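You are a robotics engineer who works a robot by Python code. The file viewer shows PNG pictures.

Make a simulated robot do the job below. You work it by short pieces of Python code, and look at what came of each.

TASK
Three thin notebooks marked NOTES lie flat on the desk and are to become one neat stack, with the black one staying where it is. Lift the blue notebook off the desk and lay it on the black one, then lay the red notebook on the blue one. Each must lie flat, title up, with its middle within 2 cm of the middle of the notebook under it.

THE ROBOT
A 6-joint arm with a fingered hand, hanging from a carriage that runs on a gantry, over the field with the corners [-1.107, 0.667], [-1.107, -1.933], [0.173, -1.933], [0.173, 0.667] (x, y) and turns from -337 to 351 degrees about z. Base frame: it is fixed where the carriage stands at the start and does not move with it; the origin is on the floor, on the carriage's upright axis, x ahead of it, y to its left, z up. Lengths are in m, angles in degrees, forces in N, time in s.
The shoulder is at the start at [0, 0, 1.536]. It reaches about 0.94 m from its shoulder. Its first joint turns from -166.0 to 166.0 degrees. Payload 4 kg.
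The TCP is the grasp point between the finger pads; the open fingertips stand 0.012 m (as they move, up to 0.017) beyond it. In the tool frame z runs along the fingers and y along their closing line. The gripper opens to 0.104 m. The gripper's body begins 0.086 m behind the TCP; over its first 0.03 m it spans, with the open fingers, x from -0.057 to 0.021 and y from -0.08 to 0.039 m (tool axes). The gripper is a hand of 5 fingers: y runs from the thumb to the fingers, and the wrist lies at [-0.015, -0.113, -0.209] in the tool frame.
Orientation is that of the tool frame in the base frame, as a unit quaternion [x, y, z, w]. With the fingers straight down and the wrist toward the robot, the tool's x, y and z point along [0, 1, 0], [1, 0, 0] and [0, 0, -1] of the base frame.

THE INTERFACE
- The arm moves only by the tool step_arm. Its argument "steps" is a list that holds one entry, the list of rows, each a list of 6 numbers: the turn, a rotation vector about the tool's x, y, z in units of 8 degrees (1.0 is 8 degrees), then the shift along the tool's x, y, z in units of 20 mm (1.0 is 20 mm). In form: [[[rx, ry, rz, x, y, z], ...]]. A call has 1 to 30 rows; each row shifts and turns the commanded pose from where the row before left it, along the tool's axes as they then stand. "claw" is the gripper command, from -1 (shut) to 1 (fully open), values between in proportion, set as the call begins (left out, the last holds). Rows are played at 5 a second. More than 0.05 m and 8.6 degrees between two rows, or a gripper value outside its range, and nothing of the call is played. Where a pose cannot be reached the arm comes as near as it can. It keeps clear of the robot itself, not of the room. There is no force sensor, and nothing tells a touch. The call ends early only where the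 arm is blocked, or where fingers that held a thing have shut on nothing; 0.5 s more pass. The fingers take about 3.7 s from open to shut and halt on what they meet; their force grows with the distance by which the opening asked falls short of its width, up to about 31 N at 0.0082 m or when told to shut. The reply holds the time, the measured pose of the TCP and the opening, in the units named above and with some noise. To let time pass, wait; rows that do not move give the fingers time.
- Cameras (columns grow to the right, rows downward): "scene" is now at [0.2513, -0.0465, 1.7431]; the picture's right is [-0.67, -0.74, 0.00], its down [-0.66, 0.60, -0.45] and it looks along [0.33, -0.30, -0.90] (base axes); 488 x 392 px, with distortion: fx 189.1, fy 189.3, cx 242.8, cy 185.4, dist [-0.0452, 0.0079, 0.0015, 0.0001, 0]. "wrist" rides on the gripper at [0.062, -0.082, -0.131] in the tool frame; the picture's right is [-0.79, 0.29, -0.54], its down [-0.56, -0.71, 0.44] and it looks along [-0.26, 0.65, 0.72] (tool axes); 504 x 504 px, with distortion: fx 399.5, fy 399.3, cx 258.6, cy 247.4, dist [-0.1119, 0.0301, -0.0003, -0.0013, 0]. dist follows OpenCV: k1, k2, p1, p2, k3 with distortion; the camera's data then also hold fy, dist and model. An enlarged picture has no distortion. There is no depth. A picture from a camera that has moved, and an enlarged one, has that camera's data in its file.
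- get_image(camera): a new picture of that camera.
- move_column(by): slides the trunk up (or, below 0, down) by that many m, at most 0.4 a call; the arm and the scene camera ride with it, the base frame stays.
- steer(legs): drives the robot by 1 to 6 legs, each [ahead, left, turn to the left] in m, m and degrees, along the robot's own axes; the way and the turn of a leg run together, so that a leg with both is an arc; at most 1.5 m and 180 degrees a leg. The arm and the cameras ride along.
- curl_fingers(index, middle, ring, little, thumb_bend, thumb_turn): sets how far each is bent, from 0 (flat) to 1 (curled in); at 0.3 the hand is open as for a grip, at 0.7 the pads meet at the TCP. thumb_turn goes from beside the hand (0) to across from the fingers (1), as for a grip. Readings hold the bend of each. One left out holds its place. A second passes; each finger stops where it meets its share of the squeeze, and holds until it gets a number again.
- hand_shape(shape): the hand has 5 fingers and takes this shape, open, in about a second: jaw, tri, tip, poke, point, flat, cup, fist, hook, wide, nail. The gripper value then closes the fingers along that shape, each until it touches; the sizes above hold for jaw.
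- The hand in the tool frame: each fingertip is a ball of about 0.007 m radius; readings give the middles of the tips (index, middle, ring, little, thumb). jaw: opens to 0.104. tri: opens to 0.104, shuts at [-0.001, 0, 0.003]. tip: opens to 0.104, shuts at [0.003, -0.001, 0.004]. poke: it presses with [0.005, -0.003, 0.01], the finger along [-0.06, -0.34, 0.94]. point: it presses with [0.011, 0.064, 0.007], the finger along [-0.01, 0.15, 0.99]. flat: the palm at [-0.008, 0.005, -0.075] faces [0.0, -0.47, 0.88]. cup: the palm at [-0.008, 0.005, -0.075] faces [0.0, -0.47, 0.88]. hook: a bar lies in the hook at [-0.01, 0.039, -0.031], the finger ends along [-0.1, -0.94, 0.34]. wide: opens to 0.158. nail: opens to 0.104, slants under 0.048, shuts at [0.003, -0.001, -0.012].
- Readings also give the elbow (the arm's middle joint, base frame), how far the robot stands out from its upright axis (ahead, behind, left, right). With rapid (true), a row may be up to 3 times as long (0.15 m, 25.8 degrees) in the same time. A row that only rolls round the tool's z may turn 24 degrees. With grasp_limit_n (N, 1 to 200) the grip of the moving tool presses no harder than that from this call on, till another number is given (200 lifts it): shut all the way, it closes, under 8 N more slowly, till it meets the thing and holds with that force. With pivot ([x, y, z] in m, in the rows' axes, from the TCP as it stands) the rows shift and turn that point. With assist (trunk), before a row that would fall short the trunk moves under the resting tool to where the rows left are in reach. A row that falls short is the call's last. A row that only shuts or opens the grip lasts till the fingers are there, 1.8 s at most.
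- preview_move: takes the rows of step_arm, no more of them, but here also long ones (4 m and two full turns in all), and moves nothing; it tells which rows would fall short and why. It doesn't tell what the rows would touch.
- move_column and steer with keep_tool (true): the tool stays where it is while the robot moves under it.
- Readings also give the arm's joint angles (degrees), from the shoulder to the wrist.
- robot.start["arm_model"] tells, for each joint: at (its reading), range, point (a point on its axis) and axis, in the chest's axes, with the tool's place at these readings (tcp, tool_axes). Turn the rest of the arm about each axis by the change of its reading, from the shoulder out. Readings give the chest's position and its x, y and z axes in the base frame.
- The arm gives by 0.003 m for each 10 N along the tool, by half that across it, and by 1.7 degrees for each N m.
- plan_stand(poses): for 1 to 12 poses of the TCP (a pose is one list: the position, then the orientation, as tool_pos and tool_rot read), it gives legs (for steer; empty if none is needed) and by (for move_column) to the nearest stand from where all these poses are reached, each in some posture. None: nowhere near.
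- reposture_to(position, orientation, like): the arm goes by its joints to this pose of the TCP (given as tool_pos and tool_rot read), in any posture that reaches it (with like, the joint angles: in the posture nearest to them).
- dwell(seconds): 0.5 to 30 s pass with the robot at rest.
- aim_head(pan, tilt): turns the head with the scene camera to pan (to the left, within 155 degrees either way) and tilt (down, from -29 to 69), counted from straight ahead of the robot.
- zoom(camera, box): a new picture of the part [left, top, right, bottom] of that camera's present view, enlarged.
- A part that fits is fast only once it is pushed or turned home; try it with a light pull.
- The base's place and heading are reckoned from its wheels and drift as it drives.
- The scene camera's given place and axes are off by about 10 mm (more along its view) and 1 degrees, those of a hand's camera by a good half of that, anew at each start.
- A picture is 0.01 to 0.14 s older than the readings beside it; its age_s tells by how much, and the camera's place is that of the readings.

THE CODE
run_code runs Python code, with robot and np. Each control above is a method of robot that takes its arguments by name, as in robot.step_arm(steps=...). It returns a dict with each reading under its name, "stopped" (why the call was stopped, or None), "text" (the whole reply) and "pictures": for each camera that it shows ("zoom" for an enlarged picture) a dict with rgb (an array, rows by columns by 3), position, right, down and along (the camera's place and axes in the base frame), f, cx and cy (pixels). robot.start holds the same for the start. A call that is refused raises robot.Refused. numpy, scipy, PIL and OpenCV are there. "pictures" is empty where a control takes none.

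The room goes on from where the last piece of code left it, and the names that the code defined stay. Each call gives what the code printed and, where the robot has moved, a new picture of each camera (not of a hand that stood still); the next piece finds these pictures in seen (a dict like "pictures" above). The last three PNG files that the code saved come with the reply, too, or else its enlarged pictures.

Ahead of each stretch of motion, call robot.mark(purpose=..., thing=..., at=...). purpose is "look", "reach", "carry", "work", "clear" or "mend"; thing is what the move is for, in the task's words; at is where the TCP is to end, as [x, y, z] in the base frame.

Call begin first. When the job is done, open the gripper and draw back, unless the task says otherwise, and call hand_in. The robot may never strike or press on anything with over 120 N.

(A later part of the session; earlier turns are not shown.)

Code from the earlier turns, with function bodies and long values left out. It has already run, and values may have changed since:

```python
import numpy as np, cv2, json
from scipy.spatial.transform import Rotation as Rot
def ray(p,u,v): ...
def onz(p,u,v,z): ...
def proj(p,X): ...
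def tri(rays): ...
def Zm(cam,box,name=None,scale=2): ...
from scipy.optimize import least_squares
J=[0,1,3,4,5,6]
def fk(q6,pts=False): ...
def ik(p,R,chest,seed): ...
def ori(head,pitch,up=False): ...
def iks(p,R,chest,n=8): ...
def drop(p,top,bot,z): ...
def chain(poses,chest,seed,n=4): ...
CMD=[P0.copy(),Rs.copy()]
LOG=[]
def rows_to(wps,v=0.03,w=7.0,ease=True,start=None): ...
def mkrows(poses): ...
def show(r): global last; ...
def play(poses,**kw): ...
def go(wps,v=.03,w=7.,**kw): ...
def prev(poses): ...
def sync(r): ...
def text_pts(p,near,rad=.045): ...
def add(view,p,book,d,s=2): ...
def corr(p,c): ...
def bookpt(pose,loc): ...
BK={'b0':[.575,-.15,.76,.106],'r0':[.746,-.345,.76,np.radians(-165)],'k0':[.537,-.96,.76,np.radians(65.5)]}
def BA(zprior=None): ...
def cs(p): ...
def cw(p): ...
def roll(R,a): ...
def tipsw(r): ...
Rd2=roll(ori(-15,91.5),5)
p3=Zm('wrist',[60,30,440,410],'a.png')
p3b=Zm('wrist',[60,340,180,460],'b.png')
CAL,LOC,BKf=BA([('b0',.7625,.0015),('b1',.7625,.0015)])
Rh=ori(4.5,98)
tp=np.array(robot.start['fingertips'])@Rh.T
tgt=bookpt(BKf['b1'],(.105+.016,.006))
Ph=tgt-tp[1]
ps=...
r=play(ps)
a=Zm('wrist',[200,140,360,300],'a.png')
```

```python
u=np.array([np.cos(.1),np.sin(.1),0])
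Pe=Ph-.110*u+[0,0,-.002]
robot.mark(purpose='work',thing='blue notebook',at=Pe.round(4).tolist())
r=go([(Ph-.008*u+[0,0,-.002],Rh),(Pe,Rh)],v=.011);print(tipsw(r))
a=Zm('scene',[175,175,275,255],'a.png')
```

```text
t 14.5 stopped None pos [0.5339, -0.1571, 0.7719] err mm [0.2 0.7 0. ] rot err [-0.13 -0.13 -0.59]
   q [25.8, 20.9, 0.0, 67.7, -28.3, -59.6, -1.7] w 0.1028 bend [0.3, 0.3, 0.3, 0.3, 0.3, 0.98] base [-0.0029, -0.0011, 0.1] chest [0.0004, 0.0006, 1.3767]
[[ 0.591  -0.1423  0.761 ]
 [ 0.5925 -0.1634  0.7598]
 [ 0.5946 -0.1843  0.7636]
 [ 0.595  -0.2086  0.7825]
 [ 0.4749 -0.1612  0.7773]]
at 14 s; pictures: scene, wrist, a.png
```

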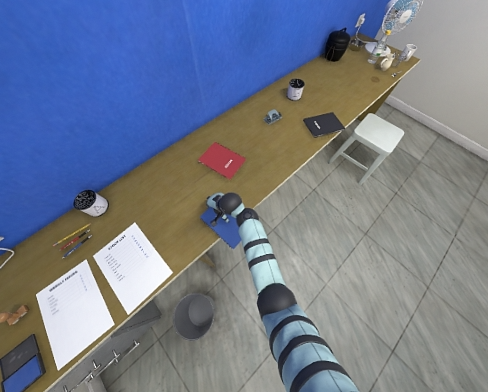

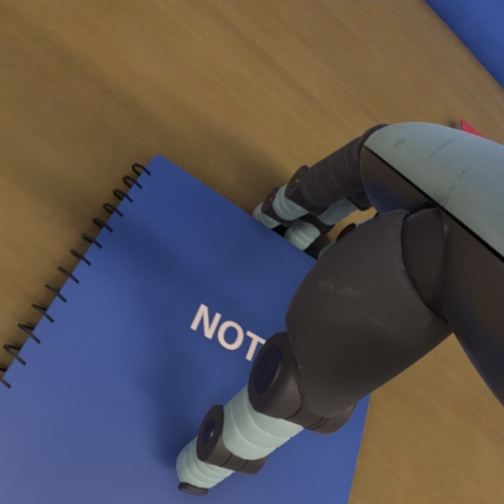

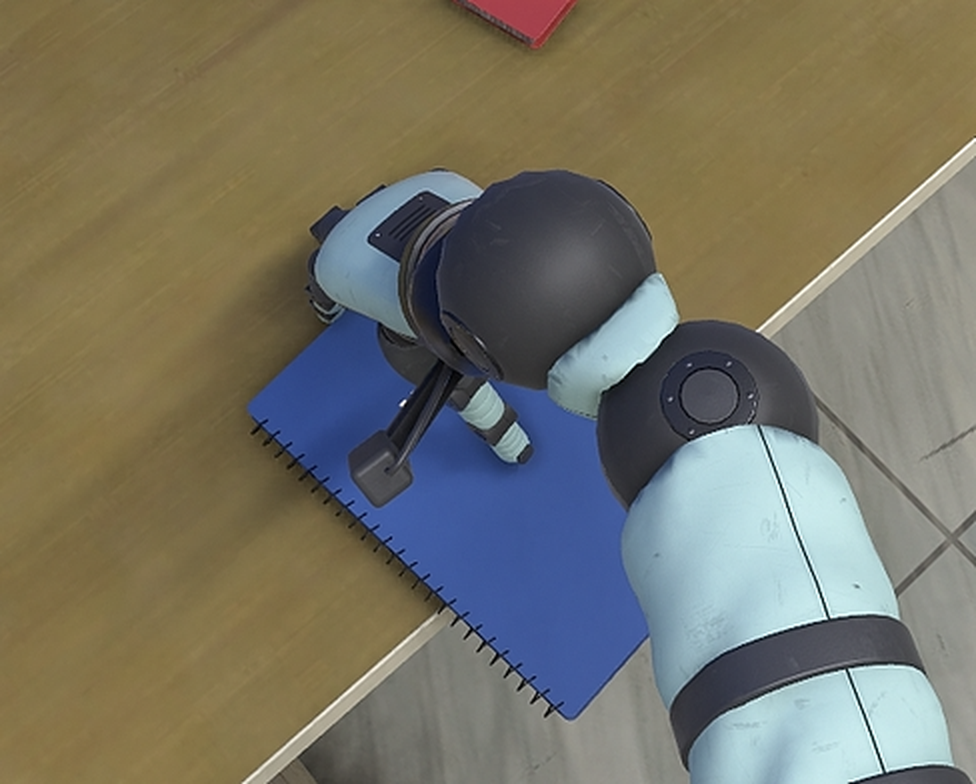

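```python
def rectfit(p,d,z,guess,s=2):
    def f(x): return np.concatenate([(onz(p,(u+.5)/s-.5,(v+.5)/s-.5,z)-bookpt([x[0],x[1],z,x[2]],LOC[k]))[:2] for k,(u,v) in d.items()])*1000
    r=least_squares(f,[guess[0],guess[1],guess[3]]);print('fit',r.x[:2],'deg',np.degrees(r.x[2]).round(2),'res mm',abs(r.fun).max().round(1));return np.array([r.x[0],r.x[1],z,r.x[2]])
b2=rectfit(cs(a),{0:(243,410),3:(572,723)},.762,BKf['b1'])
print([bookpt(b2,LOC[k]) for k in range(4)])
G=bookpt(b2,(-.105+.042,-.074+.026));G[2]=.7565;print('G',G)
# sphere model of the open hand
HS=[(0.011,0.058,0.003,.009),(-.01,.059,.004,.008),(-.031,.059,0,.008),(-.055,.055,-.018,.008),(0,-.06,.002,.011),(0,-.05,-.03,.012),(0.005,-.04,-.06,.018),(0.005,-.03,-.09,.025),(-.04,-.01,-.09,.025),(.062,-.082,-.131,.025),(-.015,-.055,-.13,.045),(-.015,-.113,-.209,.05)]
HS=np.array(HS)
def boxd(X,c,a,h):
    d=X-np.array(c);l=np.c_[d[:,0]*np.cos(a)+d[:,1]*np.sin(a),-d[:,0]*np.sin(a)+d[:,1]*np.cos(a),d[:,2]]
    e=np.abs(l)-h;return np.linalg.norm(np.maximum(e,0),axis=1)+np.minimum(e.max(1),0)
def check(poses,chest,q,books=(),yaw=0,HS=HS,every=1):
    Rz=Rot.from_euler('z',yaw,degrees=True).as_matrix()
    for i,(p,R) in enumerate(poses):
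        q,e=ik(Rz.T@(p-np.array(chest)),Rz.T@R,np.zeros(3),q)
        X=p+HS[:,:3]@R.T
        dd=(boxd(X,[.446+.3,-.5,.736],0,[.3,2,.016])-HS[:,3]).min()
        db=[round(1000*(boxd(X,[b[0],b[1],b[2]-.0055],b[3],[.105,.079,.0055])-HS[:,3]).min()) for b in books]
        if i%every==0 or i==len(poses)-1: print(i,p.round(3),q.round(0),'e',round(e,1),'desk',round(dd*1000),'book',db)
    return q
def spline(wps,v=.025,w=7.,start=None):
    from scipy.interpolate import PchipInterpolator
    # wps rows: x,y,z,heading,pitch ; first row is the present pose
    W=np.array(wps,float);d=np.diff(W,axis=0)
    L=np.maximum(np.linalg.norm(d[:,:3],axis=1)/v,np.linalg.norm(d[:,3:],axis=1)/w);S=np.r_[0,np.cumsum(L)]
    f=PchipInterpolator(S,W);tt=np.linspace(0,S[-1],600);F=f(tt);d=np.diff(F,axis=0)
    S2=np.r_[0,np.cumsum(np.maximum(np.linalg.norm(d[:,:3],axis=1)/v,np.linalg.norm(d[:,3:],axis=1)/w))]
    n=int(np.ceil(S2[-1]));wt=np.r_[.3,.7,np.ones(max(n-2,0)),.7,.3]
    out=f(np.interp(np.cumsum(wt)/wt.sum()*S2[-1],S2,tt))
    return [(o[:3],ori(o[3],o[4])) for o in out]
qn=np.array(last['joint angles'])[J]
M=[.39,-.10,.84,-20,55]
ps1=spline([[*CMD[0],4.5,98],[*(CMD[0]+[.006,0,.006]),4.5,98],[*(CMD[0]+[.002,0.003,.035]),2,95],[.47,-.135,.835,-8,78],M])
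q=check(ps1,[0,0,1.377],qn,[b2])
for ch in([0,0,1.3],[0,0,1.2],[0,0,1.09],[-.1,.06,1.09],[-.2,.13,1.09]): q=check(ps1[-1:],ch,q)
ps2=spline([M,[.325,-.07,.80,-31,28],[*(G+[-.075,.048,0]),-42,3],[*(G+[-.04,.03,0]),-43,0],[*G,-43,0]])
q=check(ps2,[-.2,.13,1.09],q,[b2])
```

```text
fit [ 0.4811 -0.1649] deg 5.69 res mm 0.5
[array([ 0.578 , -0.0807,  0.762 ]), array([ 0.5927, -0.2283,  0.762 ]), array([ 0.3842, -0.2491,  0.762 ]), array([ 0.3695, -0.1015,  0.762 ])]
G [ 0.4136 -0.1234  0.7565]
0 [ 0.539 -0.158  0.776] [ 26.  22.  67. -29. -60.  -1.] e 0.0 desk 4 book [2]
1 [ 0.539 -0.157  0.792] [ 26.  21.  71. -32. -62.   2.] e 0.0 desk 21 book [14]
2 [ 0.531 -0.153  0.813] [ 27.  17.  80. -33. -62.   7.] e 0.0 desk 46 book [36]
3 [ 0.512 -0.147  0.824] [ 28.  11.  89. -32. -60.   8.] e 0.0 desk 57 book [47]
4 [ 0.491 -0.142  0.831] [ 28.   4.  97. -28. -56.   7.] e 0.0 desk 60 book [49]
5 [ 0.469 -0.135  0.835] [ 27.  -3. 103. -23. -50.   5.] e 0.0 desk 66 book [47]
6 [ 0.449 -0.127  0.837] [ 25. -10. 107. -16. -42.   2.] e 0.0 desk 72 book [44]
7 [ 0.429 -0.119  0.839] [ 22. -16. 109.  -8. -33.   1.] e 0.0 desk 82 book [40]
8 [ 0.409 -0.11   0.84 ] [ 17. -21. 110.   0. -22.   0.] e 0.0 desk 92 book [36]
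9 [ 0.396 -0.103  0.84 ] [ 11. -24. 109.   8. -15.   1.] e 0.0 desk 99 book [38]
10 [ 0.39 -0.1   0.84] [  8. -25. 109.  12. -11.   1.] e 0.0 desk 103 book [39]
0 [ 0.39 -0.1   0.84] [  7. -27. 123.  14. -24.  -2.] e 0.0 desk 103 book []
0 [ 0.39 -0.1   0.84] [  4. -24. 140.  21. -43.  -9.] e 0.0 desk 103 book []
0 [ 0.39 -0.1   0.84] [ 10. -12. 147.  18. -61. -12.] e 39.1 desk 103 book []
0 [ 0.39 -0.1   0.84] [ 19.   5. 136.   4. -69.  -3.] e 0.0 desk 103 book []
0 [ 0.39 -0.1   0.84] [ 26.  20. 114. -13. -62.   9.] e 0.0 desk 103 book []
0 [ 0.384 -0.097  0.838] [ 25.  18. 116.  -9. -59.   6.] e 0.0 desk 106 book [40]
1 [ 0.369 -0.09   0.832] [ 23.  13. 119.  -1. -54.   1.] e 0.0 desk 111 book [44]
2 [ 0.349 -0.081  0.823] [ 19.   6. 121.   7. -43.  -4.] e 0.0 desk 115 book [56]
3 [ 0.334 -0.074  0.814] [ 16.   0. 121.  13. -30.  -7.] e 0.0 desk 121 book [65]
4 [ 0.326 -0.07   0.804] [ 13.  -3. 117.  18. -17.  -7.] e 0.0 desk 124 book [68]
5 [ 0.325 -0.07   0.793] [ 10.  -4. 112.  22.  -4.  -7.] e 0.0 desk 122 book [64]
6 [ 0.327 -0.071  0.781] [  7.  -3. 104.  27.   9.  -5.] e 0.0 desk 118 book [60]
7 [ 0.33  -0.072  0.769] [ 5. -1. 95. 32. 22. -3.] e 0.0 desk 113 book [59]
8 [ 0.335 -0.074  0.758] [ 4.  3. 84. 39. 34.  2.] e 0.0 desk 105 book [54]
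9 [ 0.353 -0.082  0.756] [ 4.  9. 73. 43. 42.  7.] e 0.0 desk 84 book [47]
10 [ 0.374 -0.094  0.756] [ 5. 14. 66. 44. 45.  9.] e 0.0 desk 63 book [41]
11 [ 0.395 -0.108  0.756] [ 7. 18. 59. 43. 47. 11.] e 0.0 desk 44 book [32]
12 [ 0.408 -0.119  0.756] [ 8. 21. 54. 43. 48. 12.] e 0.0 desk 32 book [23]
13 [ 0.414 -0.123  0.756] [ 8. 23. 52. 43. 49. 13.] e 0.0 desk 28 book [21]
at 14 s; pictures: none, as the robot has not moved
```

```python
robot.mark(purpose='reach',thing='blue notebook',at=G.round(4).tolist())
r=play(ps1)
r=robot.steer(legs=[[-.2,.13,0]],keep_tool=True);show(r)
if r['stopped'] is None:
    r=robot.move_column(by=-.285,keep_tool=True);show(r)
```

```text
t 17.1 stopped None pos [0.39, -0.0987, 0.8384] err mm [ 0.   1.3 -1.6] rot err [-0.28 -0.26 -0.41]
   q [5.7, -25.2, 0.0, 108.1, 14.3, -10.8, 1.6] w 0.1016 bend [0.31, 0.3, 0.3, 0.3, 0.3, 0.98] base [-0.0029, -0.0011, 0.1] chest [0.0003, 0.0006, 1.3767]
t 22.6 stopped None pos [0.3906, -0.0964, 0.8375] err mm [ 0.6  3.6 -2.5] rot err [-0.35 -0.22 -0.16]
   q [24.3, 10.0, 0.0, 74.2, -3.8, -12.0, -0.7] w 0.1016 bend [0.31, 0.3, 0.3, 0.3, 0.3, 0.98] base [-0.1971, 0.1316, 0.2] chest [-0.2003, 0.1329, 1.377]
t 27.2 stopped None pos [0.3901, -0.0969, 0.838] err mm [ 0.1  3.1 -2. ] rot err [-0.39 -0.16 -0.28]
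   q [25.3, 19.2, 0.0, 113.9, -9.5, -60.5, 6.5] w 0.1016 bend [0.31, 0.3, 0.3, 0.3, 0.3, 0.98] base [-0.1972, 0.1316, 0.2] chest [-0.2002, 0.1308, 1.0934]
at 27 s; pictures: scene, wrist
```

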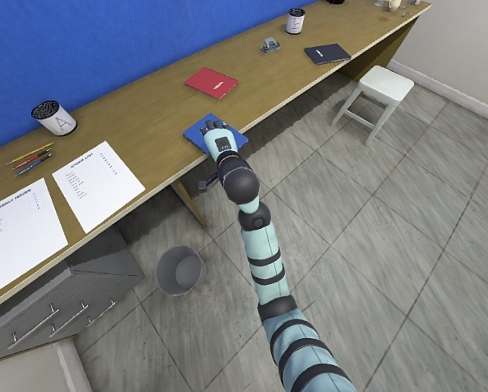

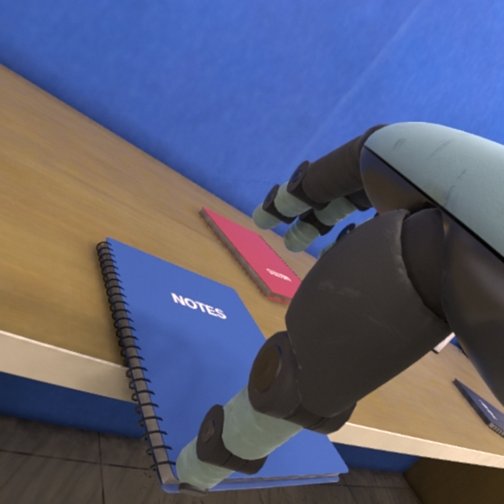

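```python
p4=Zm('wrist',[80,220,364,504],'a.png');s4=Zm('scene',[165,100,275,190],'b.png');s4b=Zm('scene',[160,160,250,240],'c.png');r4=last
print(2*proj(cw(p4),[bookpt(b2,LOC[k]) for k in range(7)]))
print(2*proj(cs(s4),[bookpt(b2,LOC[k]) for k in range(4)]))
```

```text
[[112.032   55.824 ]
 [552.2337 233.1561]
 [953.3765 881.3557]
 [340.68   914.913 ]
 [337.689  248.7919]
 [349.3785 279.1171]
 [402.9412 284.3615]]
[[158.6352 295.161 ]
 [403.5012 117.7064]
 [738.248  347.6197]
 [495.6101 560.6852]]
at 27 s; pictures: a.png, b.png, c.png
```

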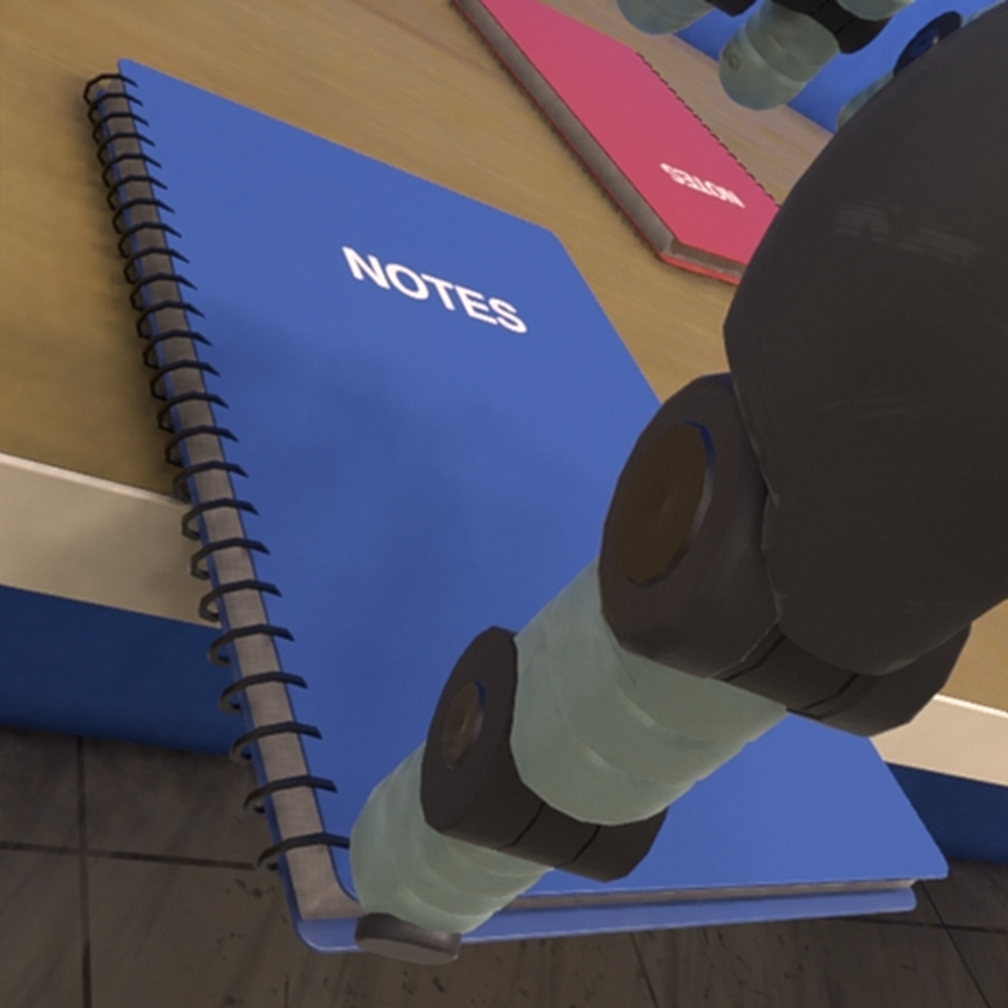

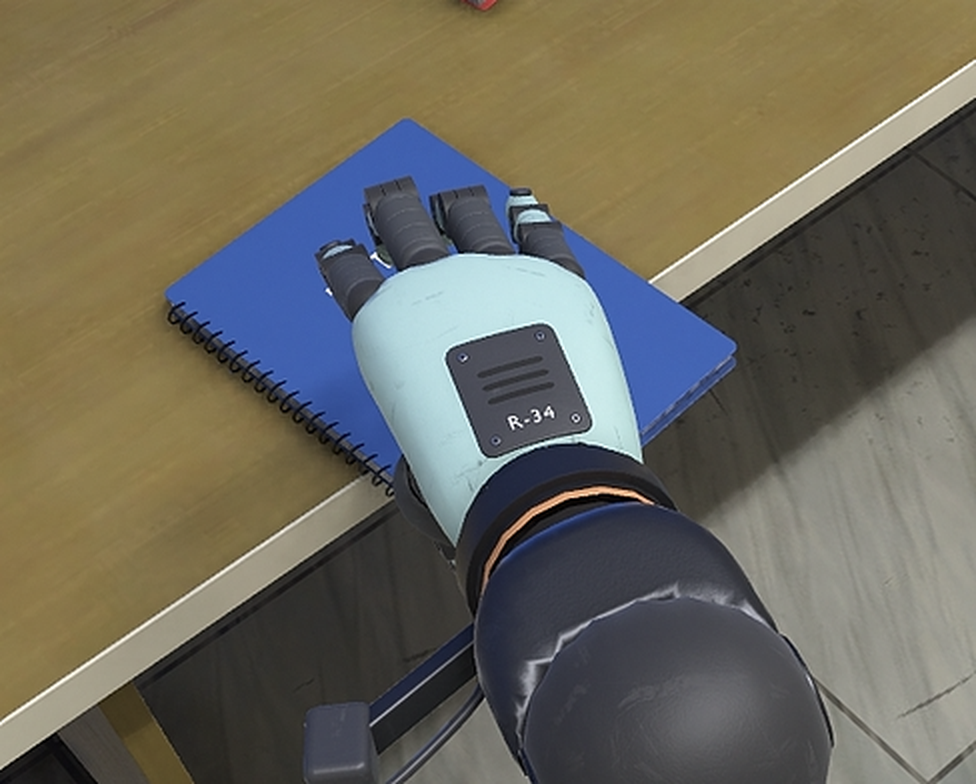

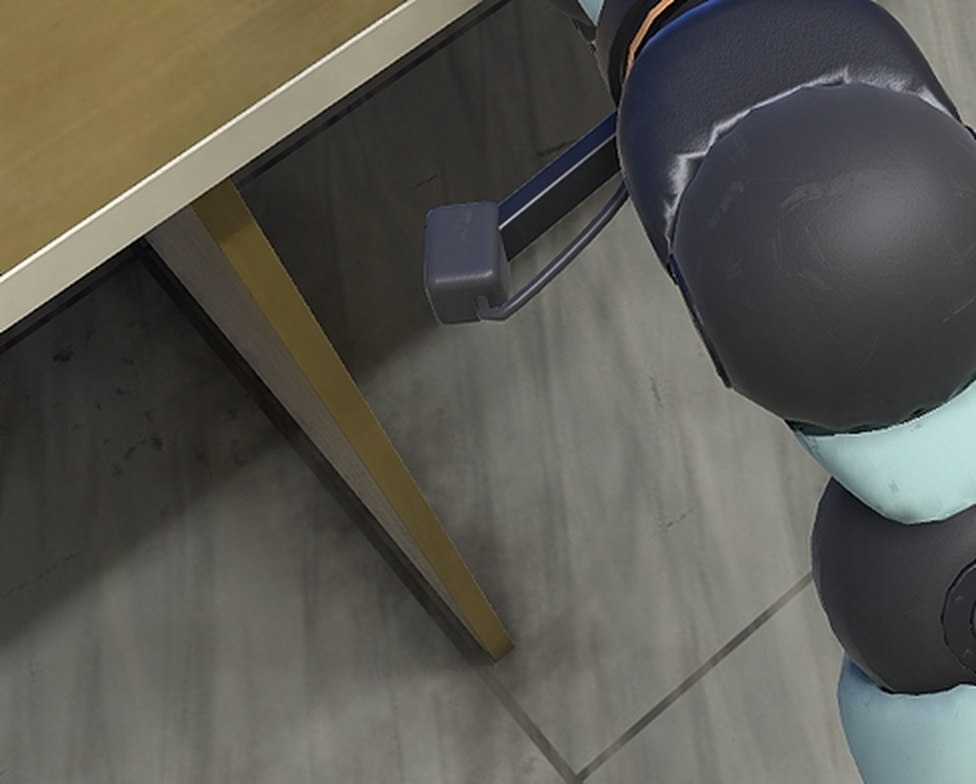

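```python
import re,ast
def cmd_off():
    t=robot.preview_move(steps=[[[0,0,0,0,0,0]]])['text']
    X=np.array(ast.literal_eval(re.search(r'\[\[.*\]\]',t).group(0)))
    Y=CMD[0]+np.array(last['fingertips'])@CMD[1].T
    return (X-Y).mean(0),(X-tipsw(last)).mean(0)
o=cmd_off();print(o);CMD[0]=CMD[0]+o[0]
b2w=rectfit(cw(p4),{0:(117,56),1:(556,233),2:(953,876),4:(343,246),5:(354,276),6:(407,282)},.762,b2)
b2s=rectfit(cs(s4),{0:(162,295),1:(406,116),2:(740,346)},.762,b2)
b2=(b2w+b2s)/2
G=bookpt(b2,(-.105+.042,-.074+.026));G[2]=.7565;print('G',G)
ps2=spline([[*CMD[0],-20,55],[.325,-.07,.80,-31,28],[*(G+[-.075,.048,0]),-42,3],[*(G+[-.04,.03,0]),-43,0],[*G,-43,0]])
prev(ps2)
r=play(ps2,claw=-0.1);print(tipsw(r))
a=Zm('scene',[165,100,275,190],'a.png')
```

```text
(array([ 0.0005,  0.0041, -0.0025]), array([ 0.0006,  0.0009, -0.0008]))
fit [ 0.4828 -0.1663] deg 5.5 res mm 0.8
fit [ 0.4813 -0.1663] deg 5.79 res mm 0.5
G [ 0.4146 -0.1247  0.7565]
every row is in reach
fingertips at the last pose, as now bent (base frame): [[0.424, -0.119, 0.814], [0.411, -0.135, 0.816], [0.393, -0.148, 0.816], [0.364, -0.153, 0.812], [0.416, -0.127, 0.697]]
t 30.4 stopped None pos [0.4129, -0.1261, 0.7559] err mm [-1.7 -1.4 -0.6] rot err [-0.34 -0.24 -0.07]
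   q [9.0, 24.3, 0.0, 48.4, 44.8, 50.9, 15.1] w 0.0472 bend [0.52, 0.52, 0.52, 0.52, 0.51, 1.0] base [-0.1972, 0.1316, 0.2] chest [-0.2004, 0.1306, 1.0934]
[[ 0.4212 -0.1225  0.7858]
 [ 0.4089 -0.1355  0.7868]
 [ 0.3932 -0.1464  0.7867]
 [ 0.3697 -0.1542  0.7882]
 [ 0.4152 -0.1282  0.7245]]
at 30 s; pictures: scene, wrist, a.png
```

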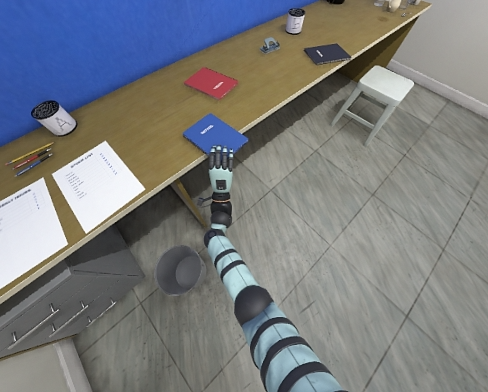

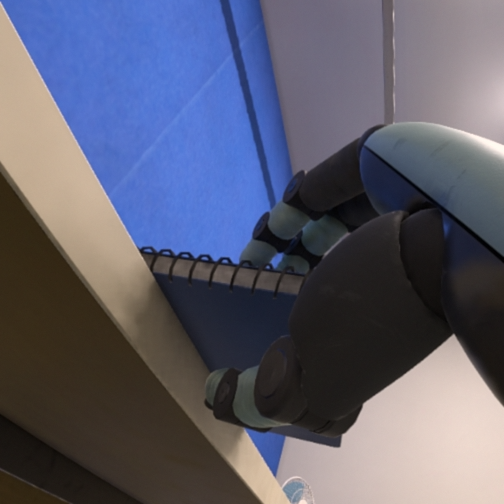

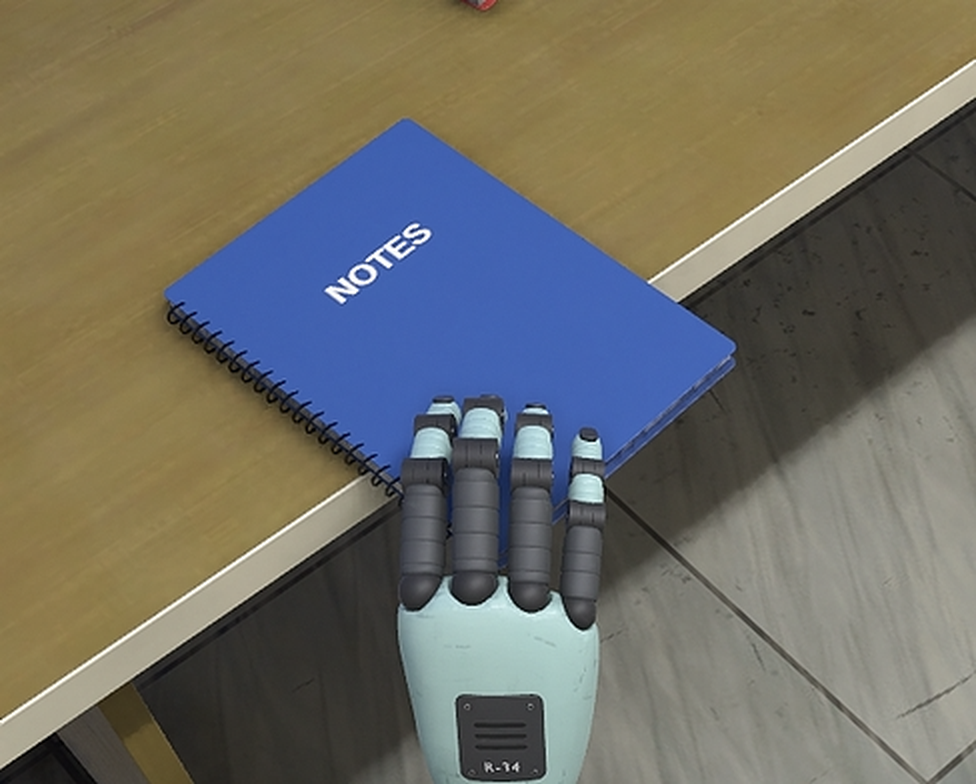

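```python
Rg=CMD[1].copy();G=CMD[0]+[.0075,.002,.001]
r=play([(G,Rg)]*11,claw=-1);print(tipsw(r),r['fingertips']);rg=r
a=Zm('scene',[165,100,275,190],'a.png');b=Zm('wrist',[130,190,390,450],'b.png')
```

```text
t 33.0 stopped None pos [0.4227, -0.1244, 0.7583] err mm [ 0.6 -1.7  0.8] rot err [-0.54  0.03  0.11]
   q [8.5, 25.7, 0.0, 47.1, 45.2, 50.7, 14.9] w 0.005 bend [0.7, 0.69, 0.69, 0.7, 0.65, 1.0] base [-0.1972, 0.1316, 0.2] chest [-0.2005, 0.1322, 1.0905]
[[ 0.4293 -0.1222  0.7679]
 [ 0.4179 -0.1349  0.7676]
 [ 0.4044 -0.144   0.7673]
 [ 0.3831 -0.1499  0.767 ]
 [ 0.4245 -0.1254  0.7449]] [[0.0061, 0.0096, 0.0034], [-0.011, 0.0092, 0.0037], [-0.0269, 0.0088, 0.0], [-0.0457, 0.0084, -0.0116], [0.0006, -0.0134, 0.0019]]
at 33 s; pictures: scene, wrist, a.png, b.png
```

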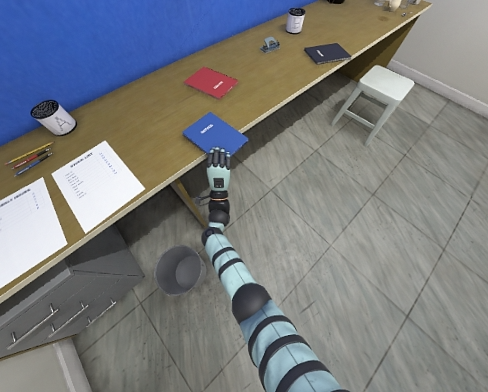

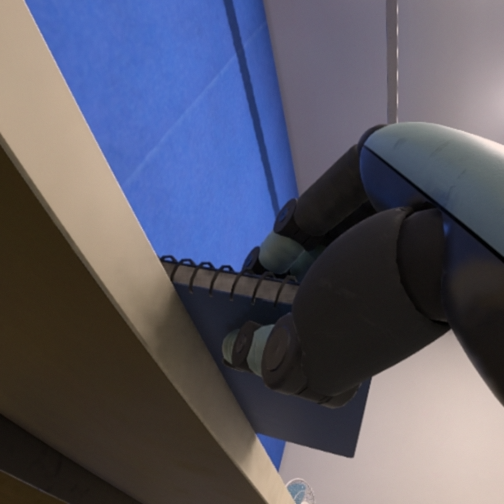

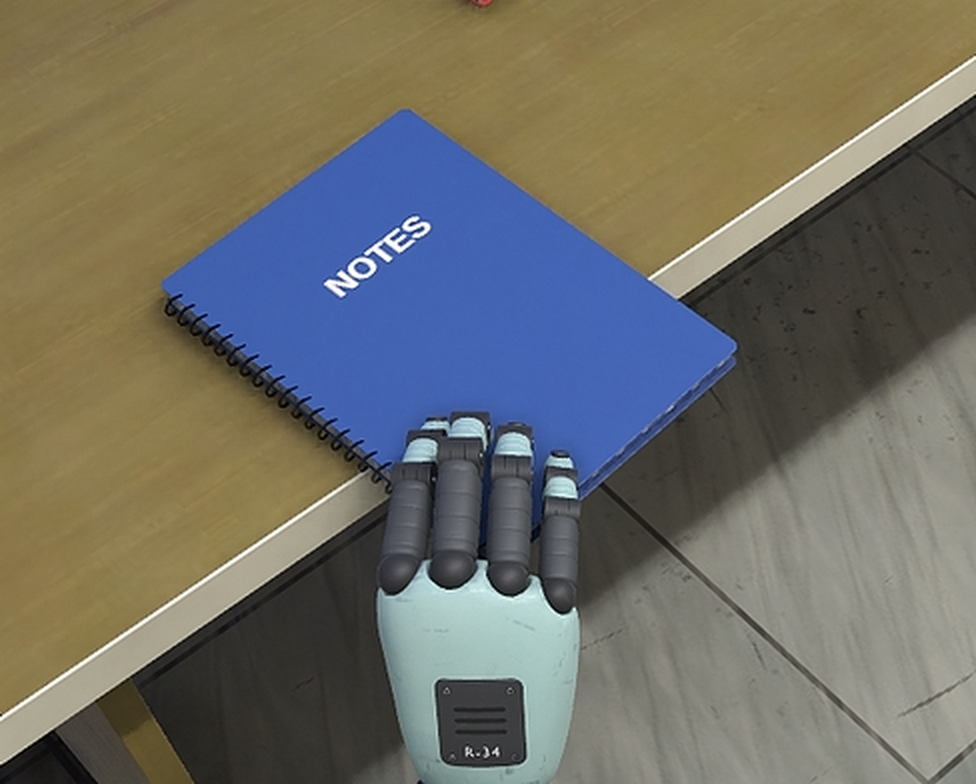

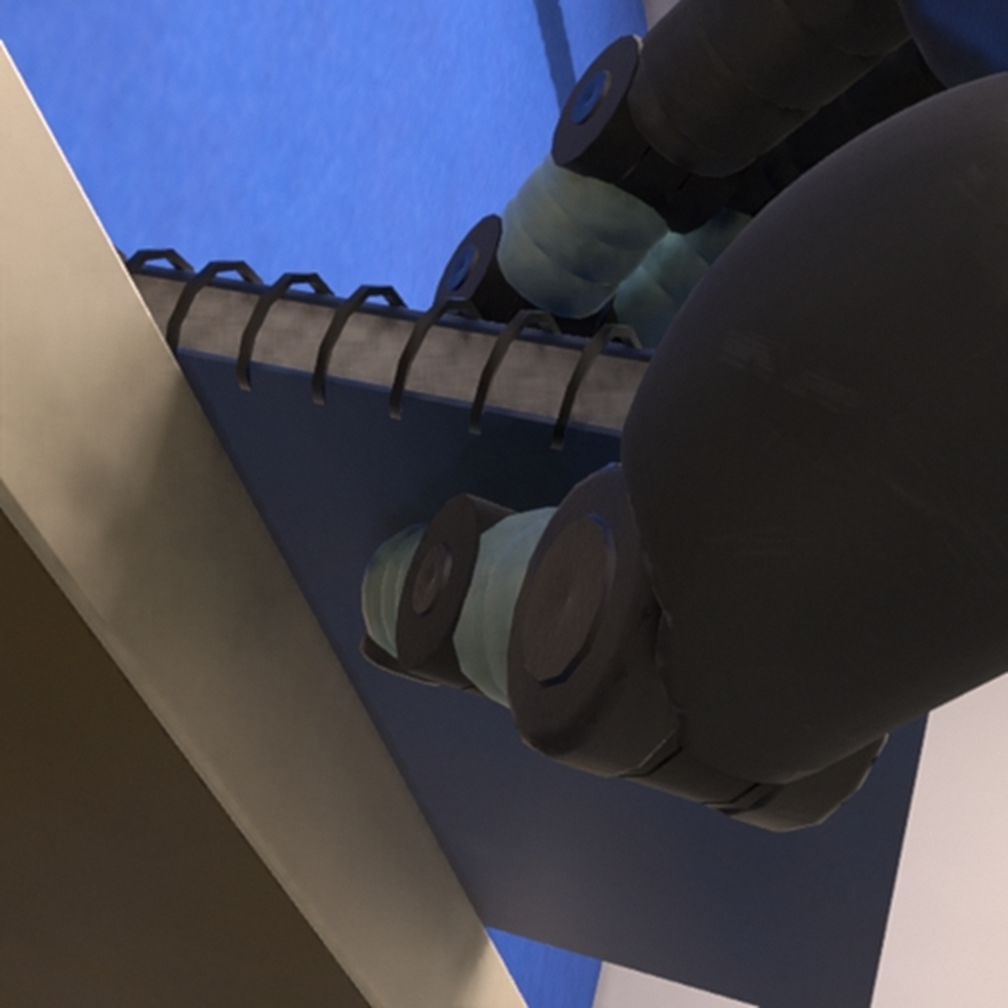

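```python
Bg=b
robot.mark(purpose='carry',thing='blue notebook',at=[.43,-.989,.77])
ps=spline([[*G,-43,0],[*(G+[0,0,.018]),-43,0],[*(G+[0,-.01,.062]),-24,0]],v=.012,w=5)
r=play(ps);print(r['fingertips'])
a=Zm('scene',[155,85,275,190],'a.png');b=Zm('wrist',[130,190,390,450],'b.png')
```

```text
t 35.4 stopped None pos [0.4208, -0.1333, 0.8178] err mm [-1.3 -0.6 -1.7] rot err [-0.45  0.1  -0.24]
   q [24.7, 16.5, 0.0, 73.7, -0.8, 36.9, -0.5] w 0.0047 bend [0.67, 0.68, 0.7, 0.71, 0.65, 1.0] base [-0.1972, 0.1316, 0.2] chest [-0.2008, 0.1325, 1.0905]
[[0.0064, 0.0102, 0.0033], [-0.011, 0.0092, 0.0037], [-0.0258, 0.0081, 0.0], [-0.0449, 0.0082, -0.0129], [0.0016, -0.0113, 0.002]]
at 35 s; pictures: scene, wrist, a.png, b.png
```

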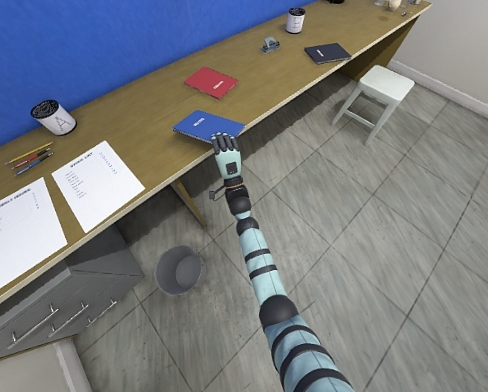

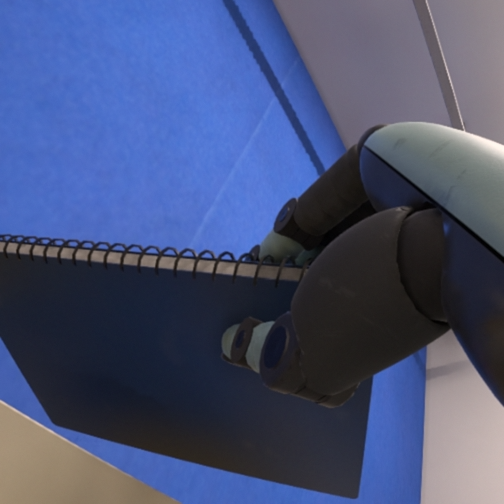

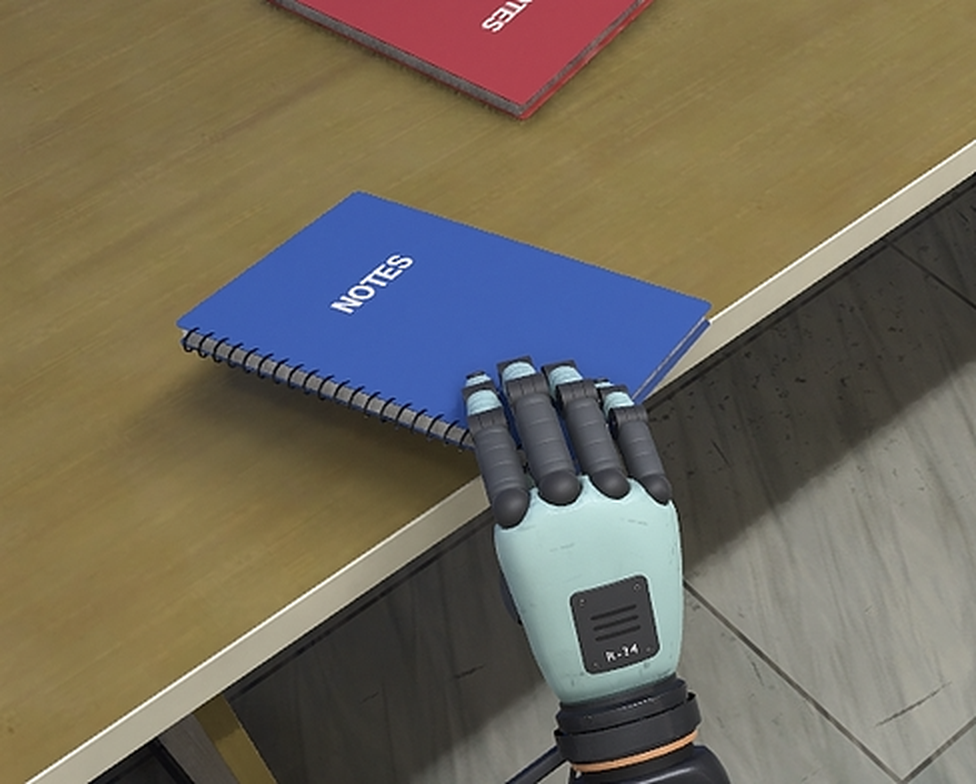

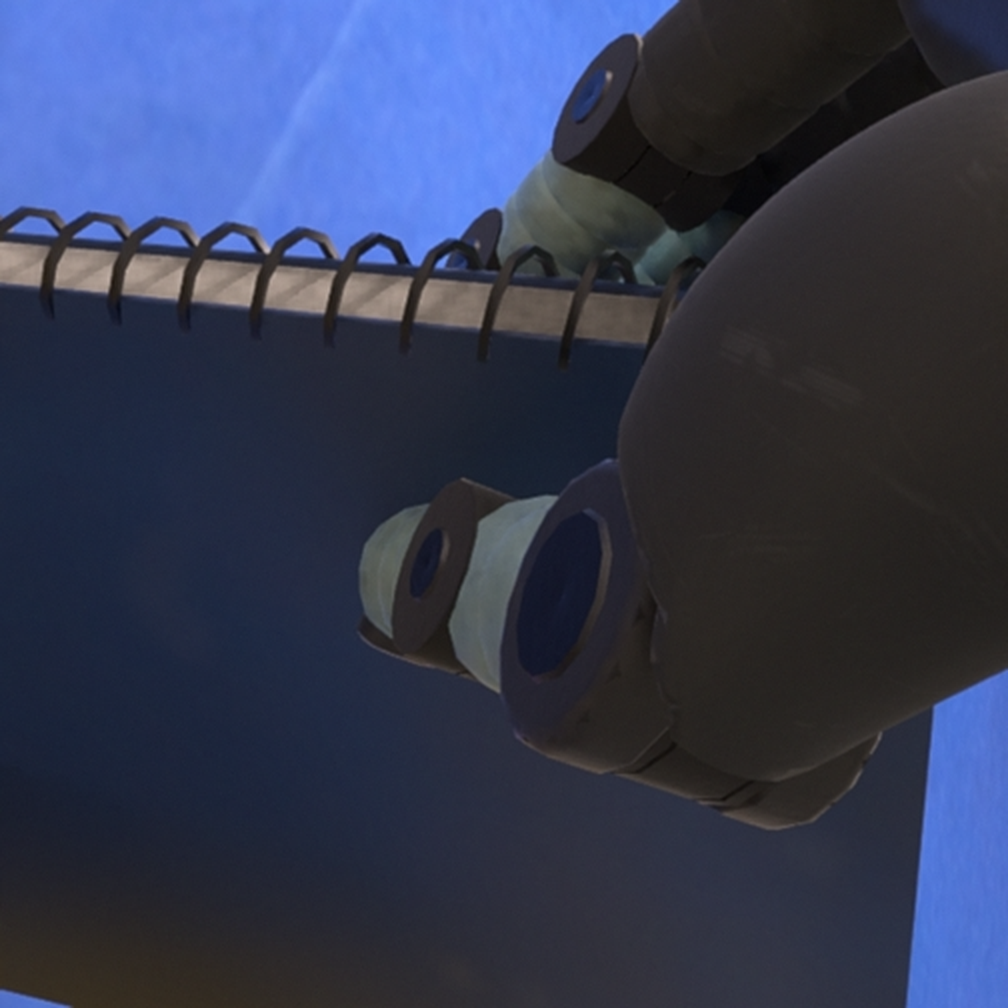

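```python
TH=.011
def pose6(obs,guess):
    # obs: (pic,corner,face(0 top,1 bottom),uv,scale)
    def pt(x,k,f): 
        R=Rot.from_rotvec(x[3:]).as_matrix();return x[:3]+R@np.array([LOC[k][0],-LOC[k][1],-TH*f])
    def fn(x):
        o=[]
        for p,k,f,uv,s in obs:
            O,d=ray(p,(uv[0]+.5)/s-.5,(uv[1]+.5)/s-.5);o+=list(np.cross(pt(x,k,f)-O,d)*1000)
        return np.array(o)
    r=least_squares(fn,guess);R=Rot.from_rotvec(r.x[3:]).as_matrix()
    print('res',abs(r.fun).max().round(1),'mid',r.x[:3],'normal',R[:,2],'tilt',np.degrees(np.arccos(R[2,2])).round(1),'head',np.degrees(np.arctan2(R[1,0],R[0,0])).round(1))
    print('bottom corners',np.array([pt(r.x,k,1) for k in range(4)]));return r.x[:3],R
wp=seen['wrist']
c,Rb=pose6([(cs(a),0,0,(175,323),2),(cs(a),1,0,(356,190),2),(cs(a),2,0,(714,304),2),(cw(wp),1,1,(52,425),1),(cw(wp),2,1,(358,499),1)],[.5,-.15,.8,0,0,.43])
Rm=Rot.from_quat(last['tool_rot']).as_matrix()
print('normal in tool',Rm.T@Rb[:,2],'tips in book',(tipsw(last)-c)@Rb)
```

```text
res 0.9 mid [ 0.4909 -0.1573  0.81  ] normal [ 0.128  -0.2086  0.9696] tilt 14.2 head 22.5
bottom corners [[ 0.5593 -0.0482  0.8131]
 [ 0.6132 -0.1817  0.7773]
 [ 0.4198 -0.2619  0.7855]
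 [ 0.3659 -0.1284  0.8214]]
normal in tool [-0.1452  0.9681  0.204 ] tips in book [[-0.0493  0.0535  0.0032]
 [-0.0616  0.0413  0.0048]
 [-0.0749  0.0337  0.0052]
 [-0.0977  0.03    0.0054]
 [-0.0529  0.0459 -0.0172]]
at 35 s; pictures: none, as the robot has not moved
```

```python
ax=np.cross(Rb[:,2],[0,0,1]);ax/=np.linalg.norm(ax)
Rl=Rot.from_euler('z',8,degrees=True).as_matrix()@Rot.from_rotvec(ax*np.radians(12)).as_matrix()@CMD[1]
r=go([(CMD[0]+[0,-.01,.025],Rl)],v=.01,w=4);print(r['fingertips'])
a=Zm('scene',[155,80,275,185],'a.png');wp=robot.get_image(camera='wrist')['pictures']['wrist']
```

```text
t 36.9 stopped None pos [0.4209, -0.1422, 0.8432] err mm [-1.2  0.5 -1.3] rot err [-0.35 -0.12 -0.14]
   q [34.5, 24.8, 0.0, 59.8, -27.9, 51.5, -13.9] w 0.0047 bend [0.67, 0.68, 0.69, 0.7, 0.65, 1.0] base [-0.1972, 0.1316, 0.2] chest [-0.201, 0.1326, 1.0905]
[[0.0064, 0.0102, 0.0033], [-0.011, 0.0092, 0.0037], [-0.0275, 0.0078, -0.0005], [-0.0452, 0.0093, -0.0122], [0.0001, -0.0119, 0.0017]]
at 37 s; pictures: scene, wrist, a.png
```

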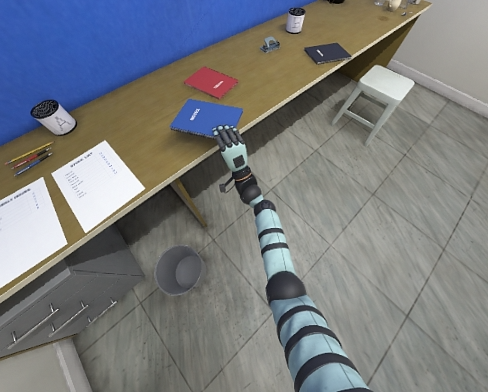

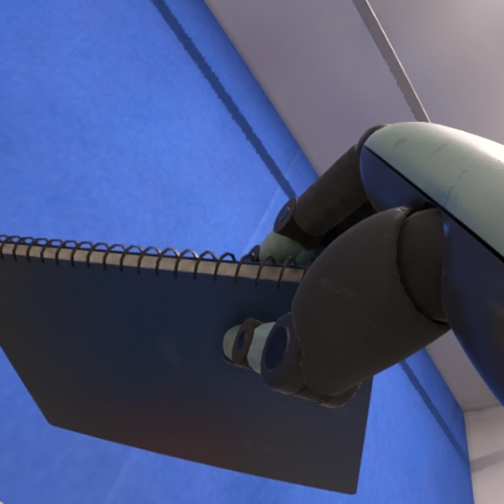

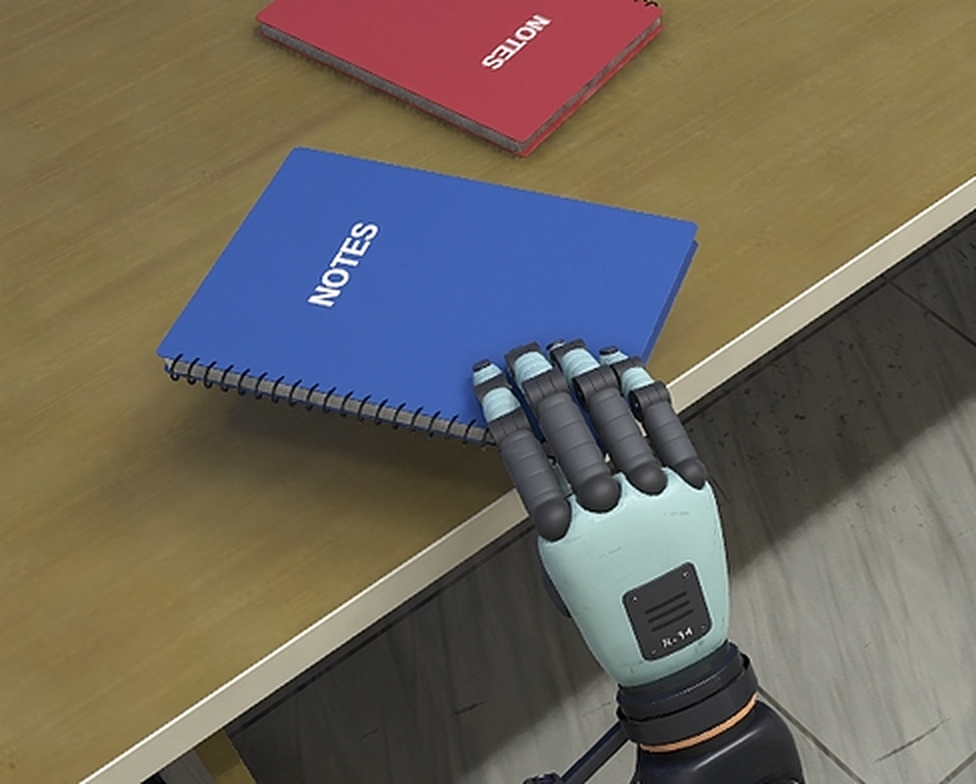

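```python
c,Rb=pose6([(cs(a),0,0,(155,353),2),(cs(a),1,0,(295,147),2),(cs(a),2,0,(699,222),2),(cw(wp),1,1,(49,423),1),(cw(wp),2,1,(357,495),1)],[.5,-.15,.8,0,0,.5])
Rm=Rot.from_quat(last['tool_rot']).as_matrix();Rtb=Rm.T@Rb;ptb=Rm.T@(c-last['tool_pos'])
k0=BKf['k0']
def place_pose(k,d,zt,droop=3):
    Rw=Rot.from_euler('z',k[3]).as_matrix()@Rot.from_euler('x',droop,degrees=True).as_matrix()
    cw_=bookpt(k,(0,-d));cw_[2]=zt
    R=Rw@Rtb.T;return cw_-R@ptb,R
Pp,Rp=place_pose(k0,.052,.774);print(Pp,Rp)
def push_pose(k,d,zt,hd,pit,tip=np.array([0,.031,.009])):
    X=bookpt(k,(0,-.074-.009-d));X[2]=zt-.003;R=ori(hd,pit);return X-R@tip,R
qn=np.array(last['joint angles'])[J]
for x in(-.24,-.19):
  for y in(-.98,-1.02,-1.06,-1.10):
    ch=np.array([x,y,1.0905]);o=[]
    for p,R,s in((Pp,Rp,qn),(*push_pose(k0,.065,.773,-24.5,55),[0,10,100,30,-30,0]),(*push_pose(k0,0,.773,-24.5,55),[0,10,100,30,-30,0]),(*push_pose(k0,.065,.773,-24.5,45),[0,10,100,30,-30,0])):
        q,e=ik(p,R,ch,np.array(s,float));o.append((q.round(0)[2:5].tolist(),round(float(e),1)))
    print(x,y,o)
```

```text
res 0.6 mid [ 0.4935 -0.1568  0.8479] normal [ 0.0374 -0.016   0.9992] tilt 2.3 head 31.4
bottom corners [[ 0.544  -0.0388  0.8369]
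 [ 0.6211 -0.1654  0.832 ]
 [ 0.4423 -0.2745  0.837 ]
 [ 0.3652 -0.1479  0.8419]]
[ 0.427  -0.9873  0.769 ] [[-0.2941 -0.1967  0.9353]
 [ 0.9513  0.0345  0.3064]
 [-0.0926  0.9799  0.177 ]]
-0.24 -0.98 [([33.0, -61.0, 60.0], 26.1), ([97.0, 66.0, -34.0], 0.0), ([87.0, 56.0, -34.0], 0.0), ([95.0, 59.0, -21.0], 0.0)]
-0.24 -1.02 [([33.0, -57.0, 62.0], 19.8), ([93.0, 70.0, -31.0], 0.0), ([83.0, 60.0, -32.0], 0.0), ([90.0, 63.0, -19.0], 0.0)]
-0.24 -1.06 [([33.0, -53.0, 65.0], 14.6), ([87.0, 73.0, -28.0], 0.0), ([78.0, 63.0, -29.0], 0.0), ([85.0, 67.0, -16.0], 0.0)]
-0.24 -1.1 [([32.0, -47.0, 67.0], 10.4), ([81.0, 75.0, -26.0], 0.0), ([72.0, 66.0, -27.0], 0.0), ([78.0, 70.0, -14.0], 0.0)]
-0.19 -0.98 [([37.0, -71.0, 60.0], 8.8), ([107.0, 73.0, -33.0], 0.0), ([98.0, 62.0, -35.0], 0.0), ([104.0, 64.0, -21.0], 0.0)]
-0.19 -1.02 [([37.0, -67.0, 63.0], 2.4), ([103.0, 76.0, -30.0], 0.0), ([94.0, 66.0, -33.0], 0.0), ([100.0, 69.0, -18.0], 0.0)]
-0.19 -1.06 [([48.0, -50.0, 62.0], 0.0), ([98.0, 79.0, -28.0], 0.0), ([89.0, 70.0, -30.0], 0.0), ([94.0, 72.0, -16.0], 0.0)]
-0.19 -1.1 [([52.0, -38.0, 62.0], 0.0), ([91.0, 82.0, -25.0], 0.0), ([84.0, 72.0, -28.0], 0.0), ([88.0, 76.0, -14.0], 0.0)]
at 37 s; pictures: none, as the robot has not moved
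```

```python
for x in(-.22,-.19,-.16):
  for y in(-1.02,-1.06,-1.10):
    ch=np.array([x,y,1.0905]);o=[]
    for p,R,s in((*place_pose(k0,.052,.774,3),qn),(*place_pose(k0,.052,.768,8),qn),(*push_pose(k0,.07,.773,-17,50),[0,10,100,30,-30,0]),(*push_pose(k0,0,.773,-17,50),[0,10,100,30,-30,0])):
        q,e=ik(p,R,ch,np.array(s,float));o.append((q.round(0)[2:5].tolist(),round(float(e),1)))
    print(x,y,o)
print(np.array(LOG[-4]['fingertips']))
```

```text
-0.22 -1.02 [([35.0, -61.0, 63.0], 12.5), ([44.0, -48.0, 59.0], 0.0), ([103.0, 59.0, -30.0], 0.0), ([93.0, 48.0, -31.0], 0.0)]
-0.22 -1.06 [([35.0, -56.0, 65.0], 7.2), ([50.0, -37.0, 58.0], 0.0), ([99.0, 63.0, -28.0], 0.0), ([89.0, 53.0, -28.0], 0.0)]
-0.22 -1.1 [([34.0, -51.0, 67.0], 2.8), ([52.0, -27.0, 58.0], 0.0), ([93.0, 67.0, -25.0], 0.0), ([85.0, 57.0, -26.0], 0.0)]
-0.19 -1.02 [([37.0, -67.0, 63.0], 2.4), ([58.0, -42.0, 55.0], 0.0), ([108.0, 63.0, -30.0], 0.0), ([99.0, 51.0, -32.0], 0.0)]
-0.19 -1.06 [([48.0, -50.0, 62.0], 0.0), ([61.0, -33.0, 55.0], 0.0), ([104.0, 67.0, -27.0], 0.0), ([96.0, 56.0, -29.0], 0.0)]
-0.19 -1.1 [([52.0, -38.0, 62.0], 0.0), ([62.0, -24.0, 55.0], 0.0), ([99.0, 71.0, -25.0], 0.0), ([91.0, 60.0, -27.0], 0.0)]
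-0.16 -1.02 [([55.0, -55.0, 59.0], 0.0), ([66.0, -41.0, 53.0], 0.0), ([114.0, 67.0, -29.0], 0.0), ([105.0, 55.0, -32.0], 0.0)]
-0.16 -1.06 [([60.0, -44.0, 59.0], 0.0), ([69.0, -32.0, 53.0], 0.0), ([109.0, 71.0, -26.0], 0.0), ([101.0, 60.0, -29.0], 0.0)]
-0.16 -1.1 [([62.0, -34.0, 59.0], 0.0), ([70.0, -23.0, 53.0], 0.0), ([104.0, 75.0, -24.0], 0.0), ([97.0, 64.0, -27.0], 0.0)]
[[ 0.0082  0.0299  0.0038]
 [-0.0097  0.0309  0.0037]
 [-0.0283  0.0308 -0.0003]
 [-0.0501  0.0323 -0.0121]
 [ 0.0001 -0.0314  0.0029]]
at 37 s; pictures: none, as the robot has not moved
```

```python
def leg_to(x,y,h):
    cx,cy,_=last['chest position'];h0=last['robot x, y, heading'][2];t=np.radians(h-h0)
    a=-(np.radians(h0)+t/2);D=np.array([[np.cos(a),-np.sin(a)],[np.sin(a),np.cos(a)]])@[x-cx,y-cy]/np.sinc(t/2/np.pi)
    return [float(D[0]),float(D[1]),float(h-h0)]
lg=leg_to(-.2,-1.07,34);print(lg)
r=robot.steer(legs=[lg]);sync(r);show(r);print(r['fingertips'])
```

```text
[-0.3578231196546612, -1.16657294154638, 33.8]
t 43.3 stopped None pos [0.4705, -0.9484, 0.844] err mm [0. 0. 0.] rot err [0. 0. 0.]
   q [34.5, 24.8, 0.0, 59.7, -28.0, 51.5, -14.0] w 0.0052 bend [0.68, 0.69, 0.7, 0.7, 0.65, 1.0] base [-0.1971, -1.0762, 34.4] chest [-0.198, -1.0758, 1.0913]
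[[0.0064, 0.0102, 0.0033], [-0.011, 0.0092, 0.0037], [-0.0275, 0.0078, -0.0005], [-0.0444, 0.009, -0.0133], [0.0001, -0.0119, 0.0017]]
at 43 s; pictures: scene, wrist
```

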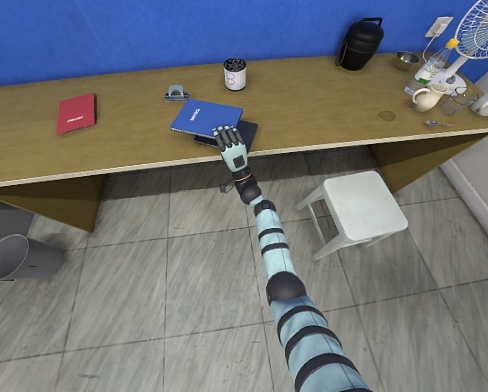

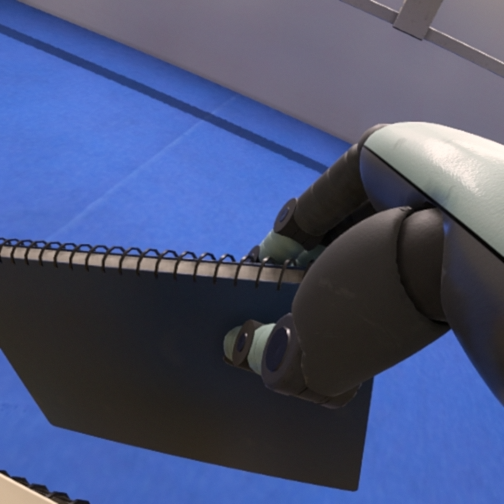

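```python
a=Zm('scene',[165,88,265,168],'a.png');b=Zm('wrist',[0,104,400,504],'b.png')
print(2*proj(cs(a),[bookpt(k0,LOC[k]) for k in range(4)]))
```

```text
[[283.6344 520.9268]
 [425.8498 257.7873]
 [908.8922 364.3205]
 [808.4244 648.6534]]
at 43 s; pictures: a.png, b.png
```

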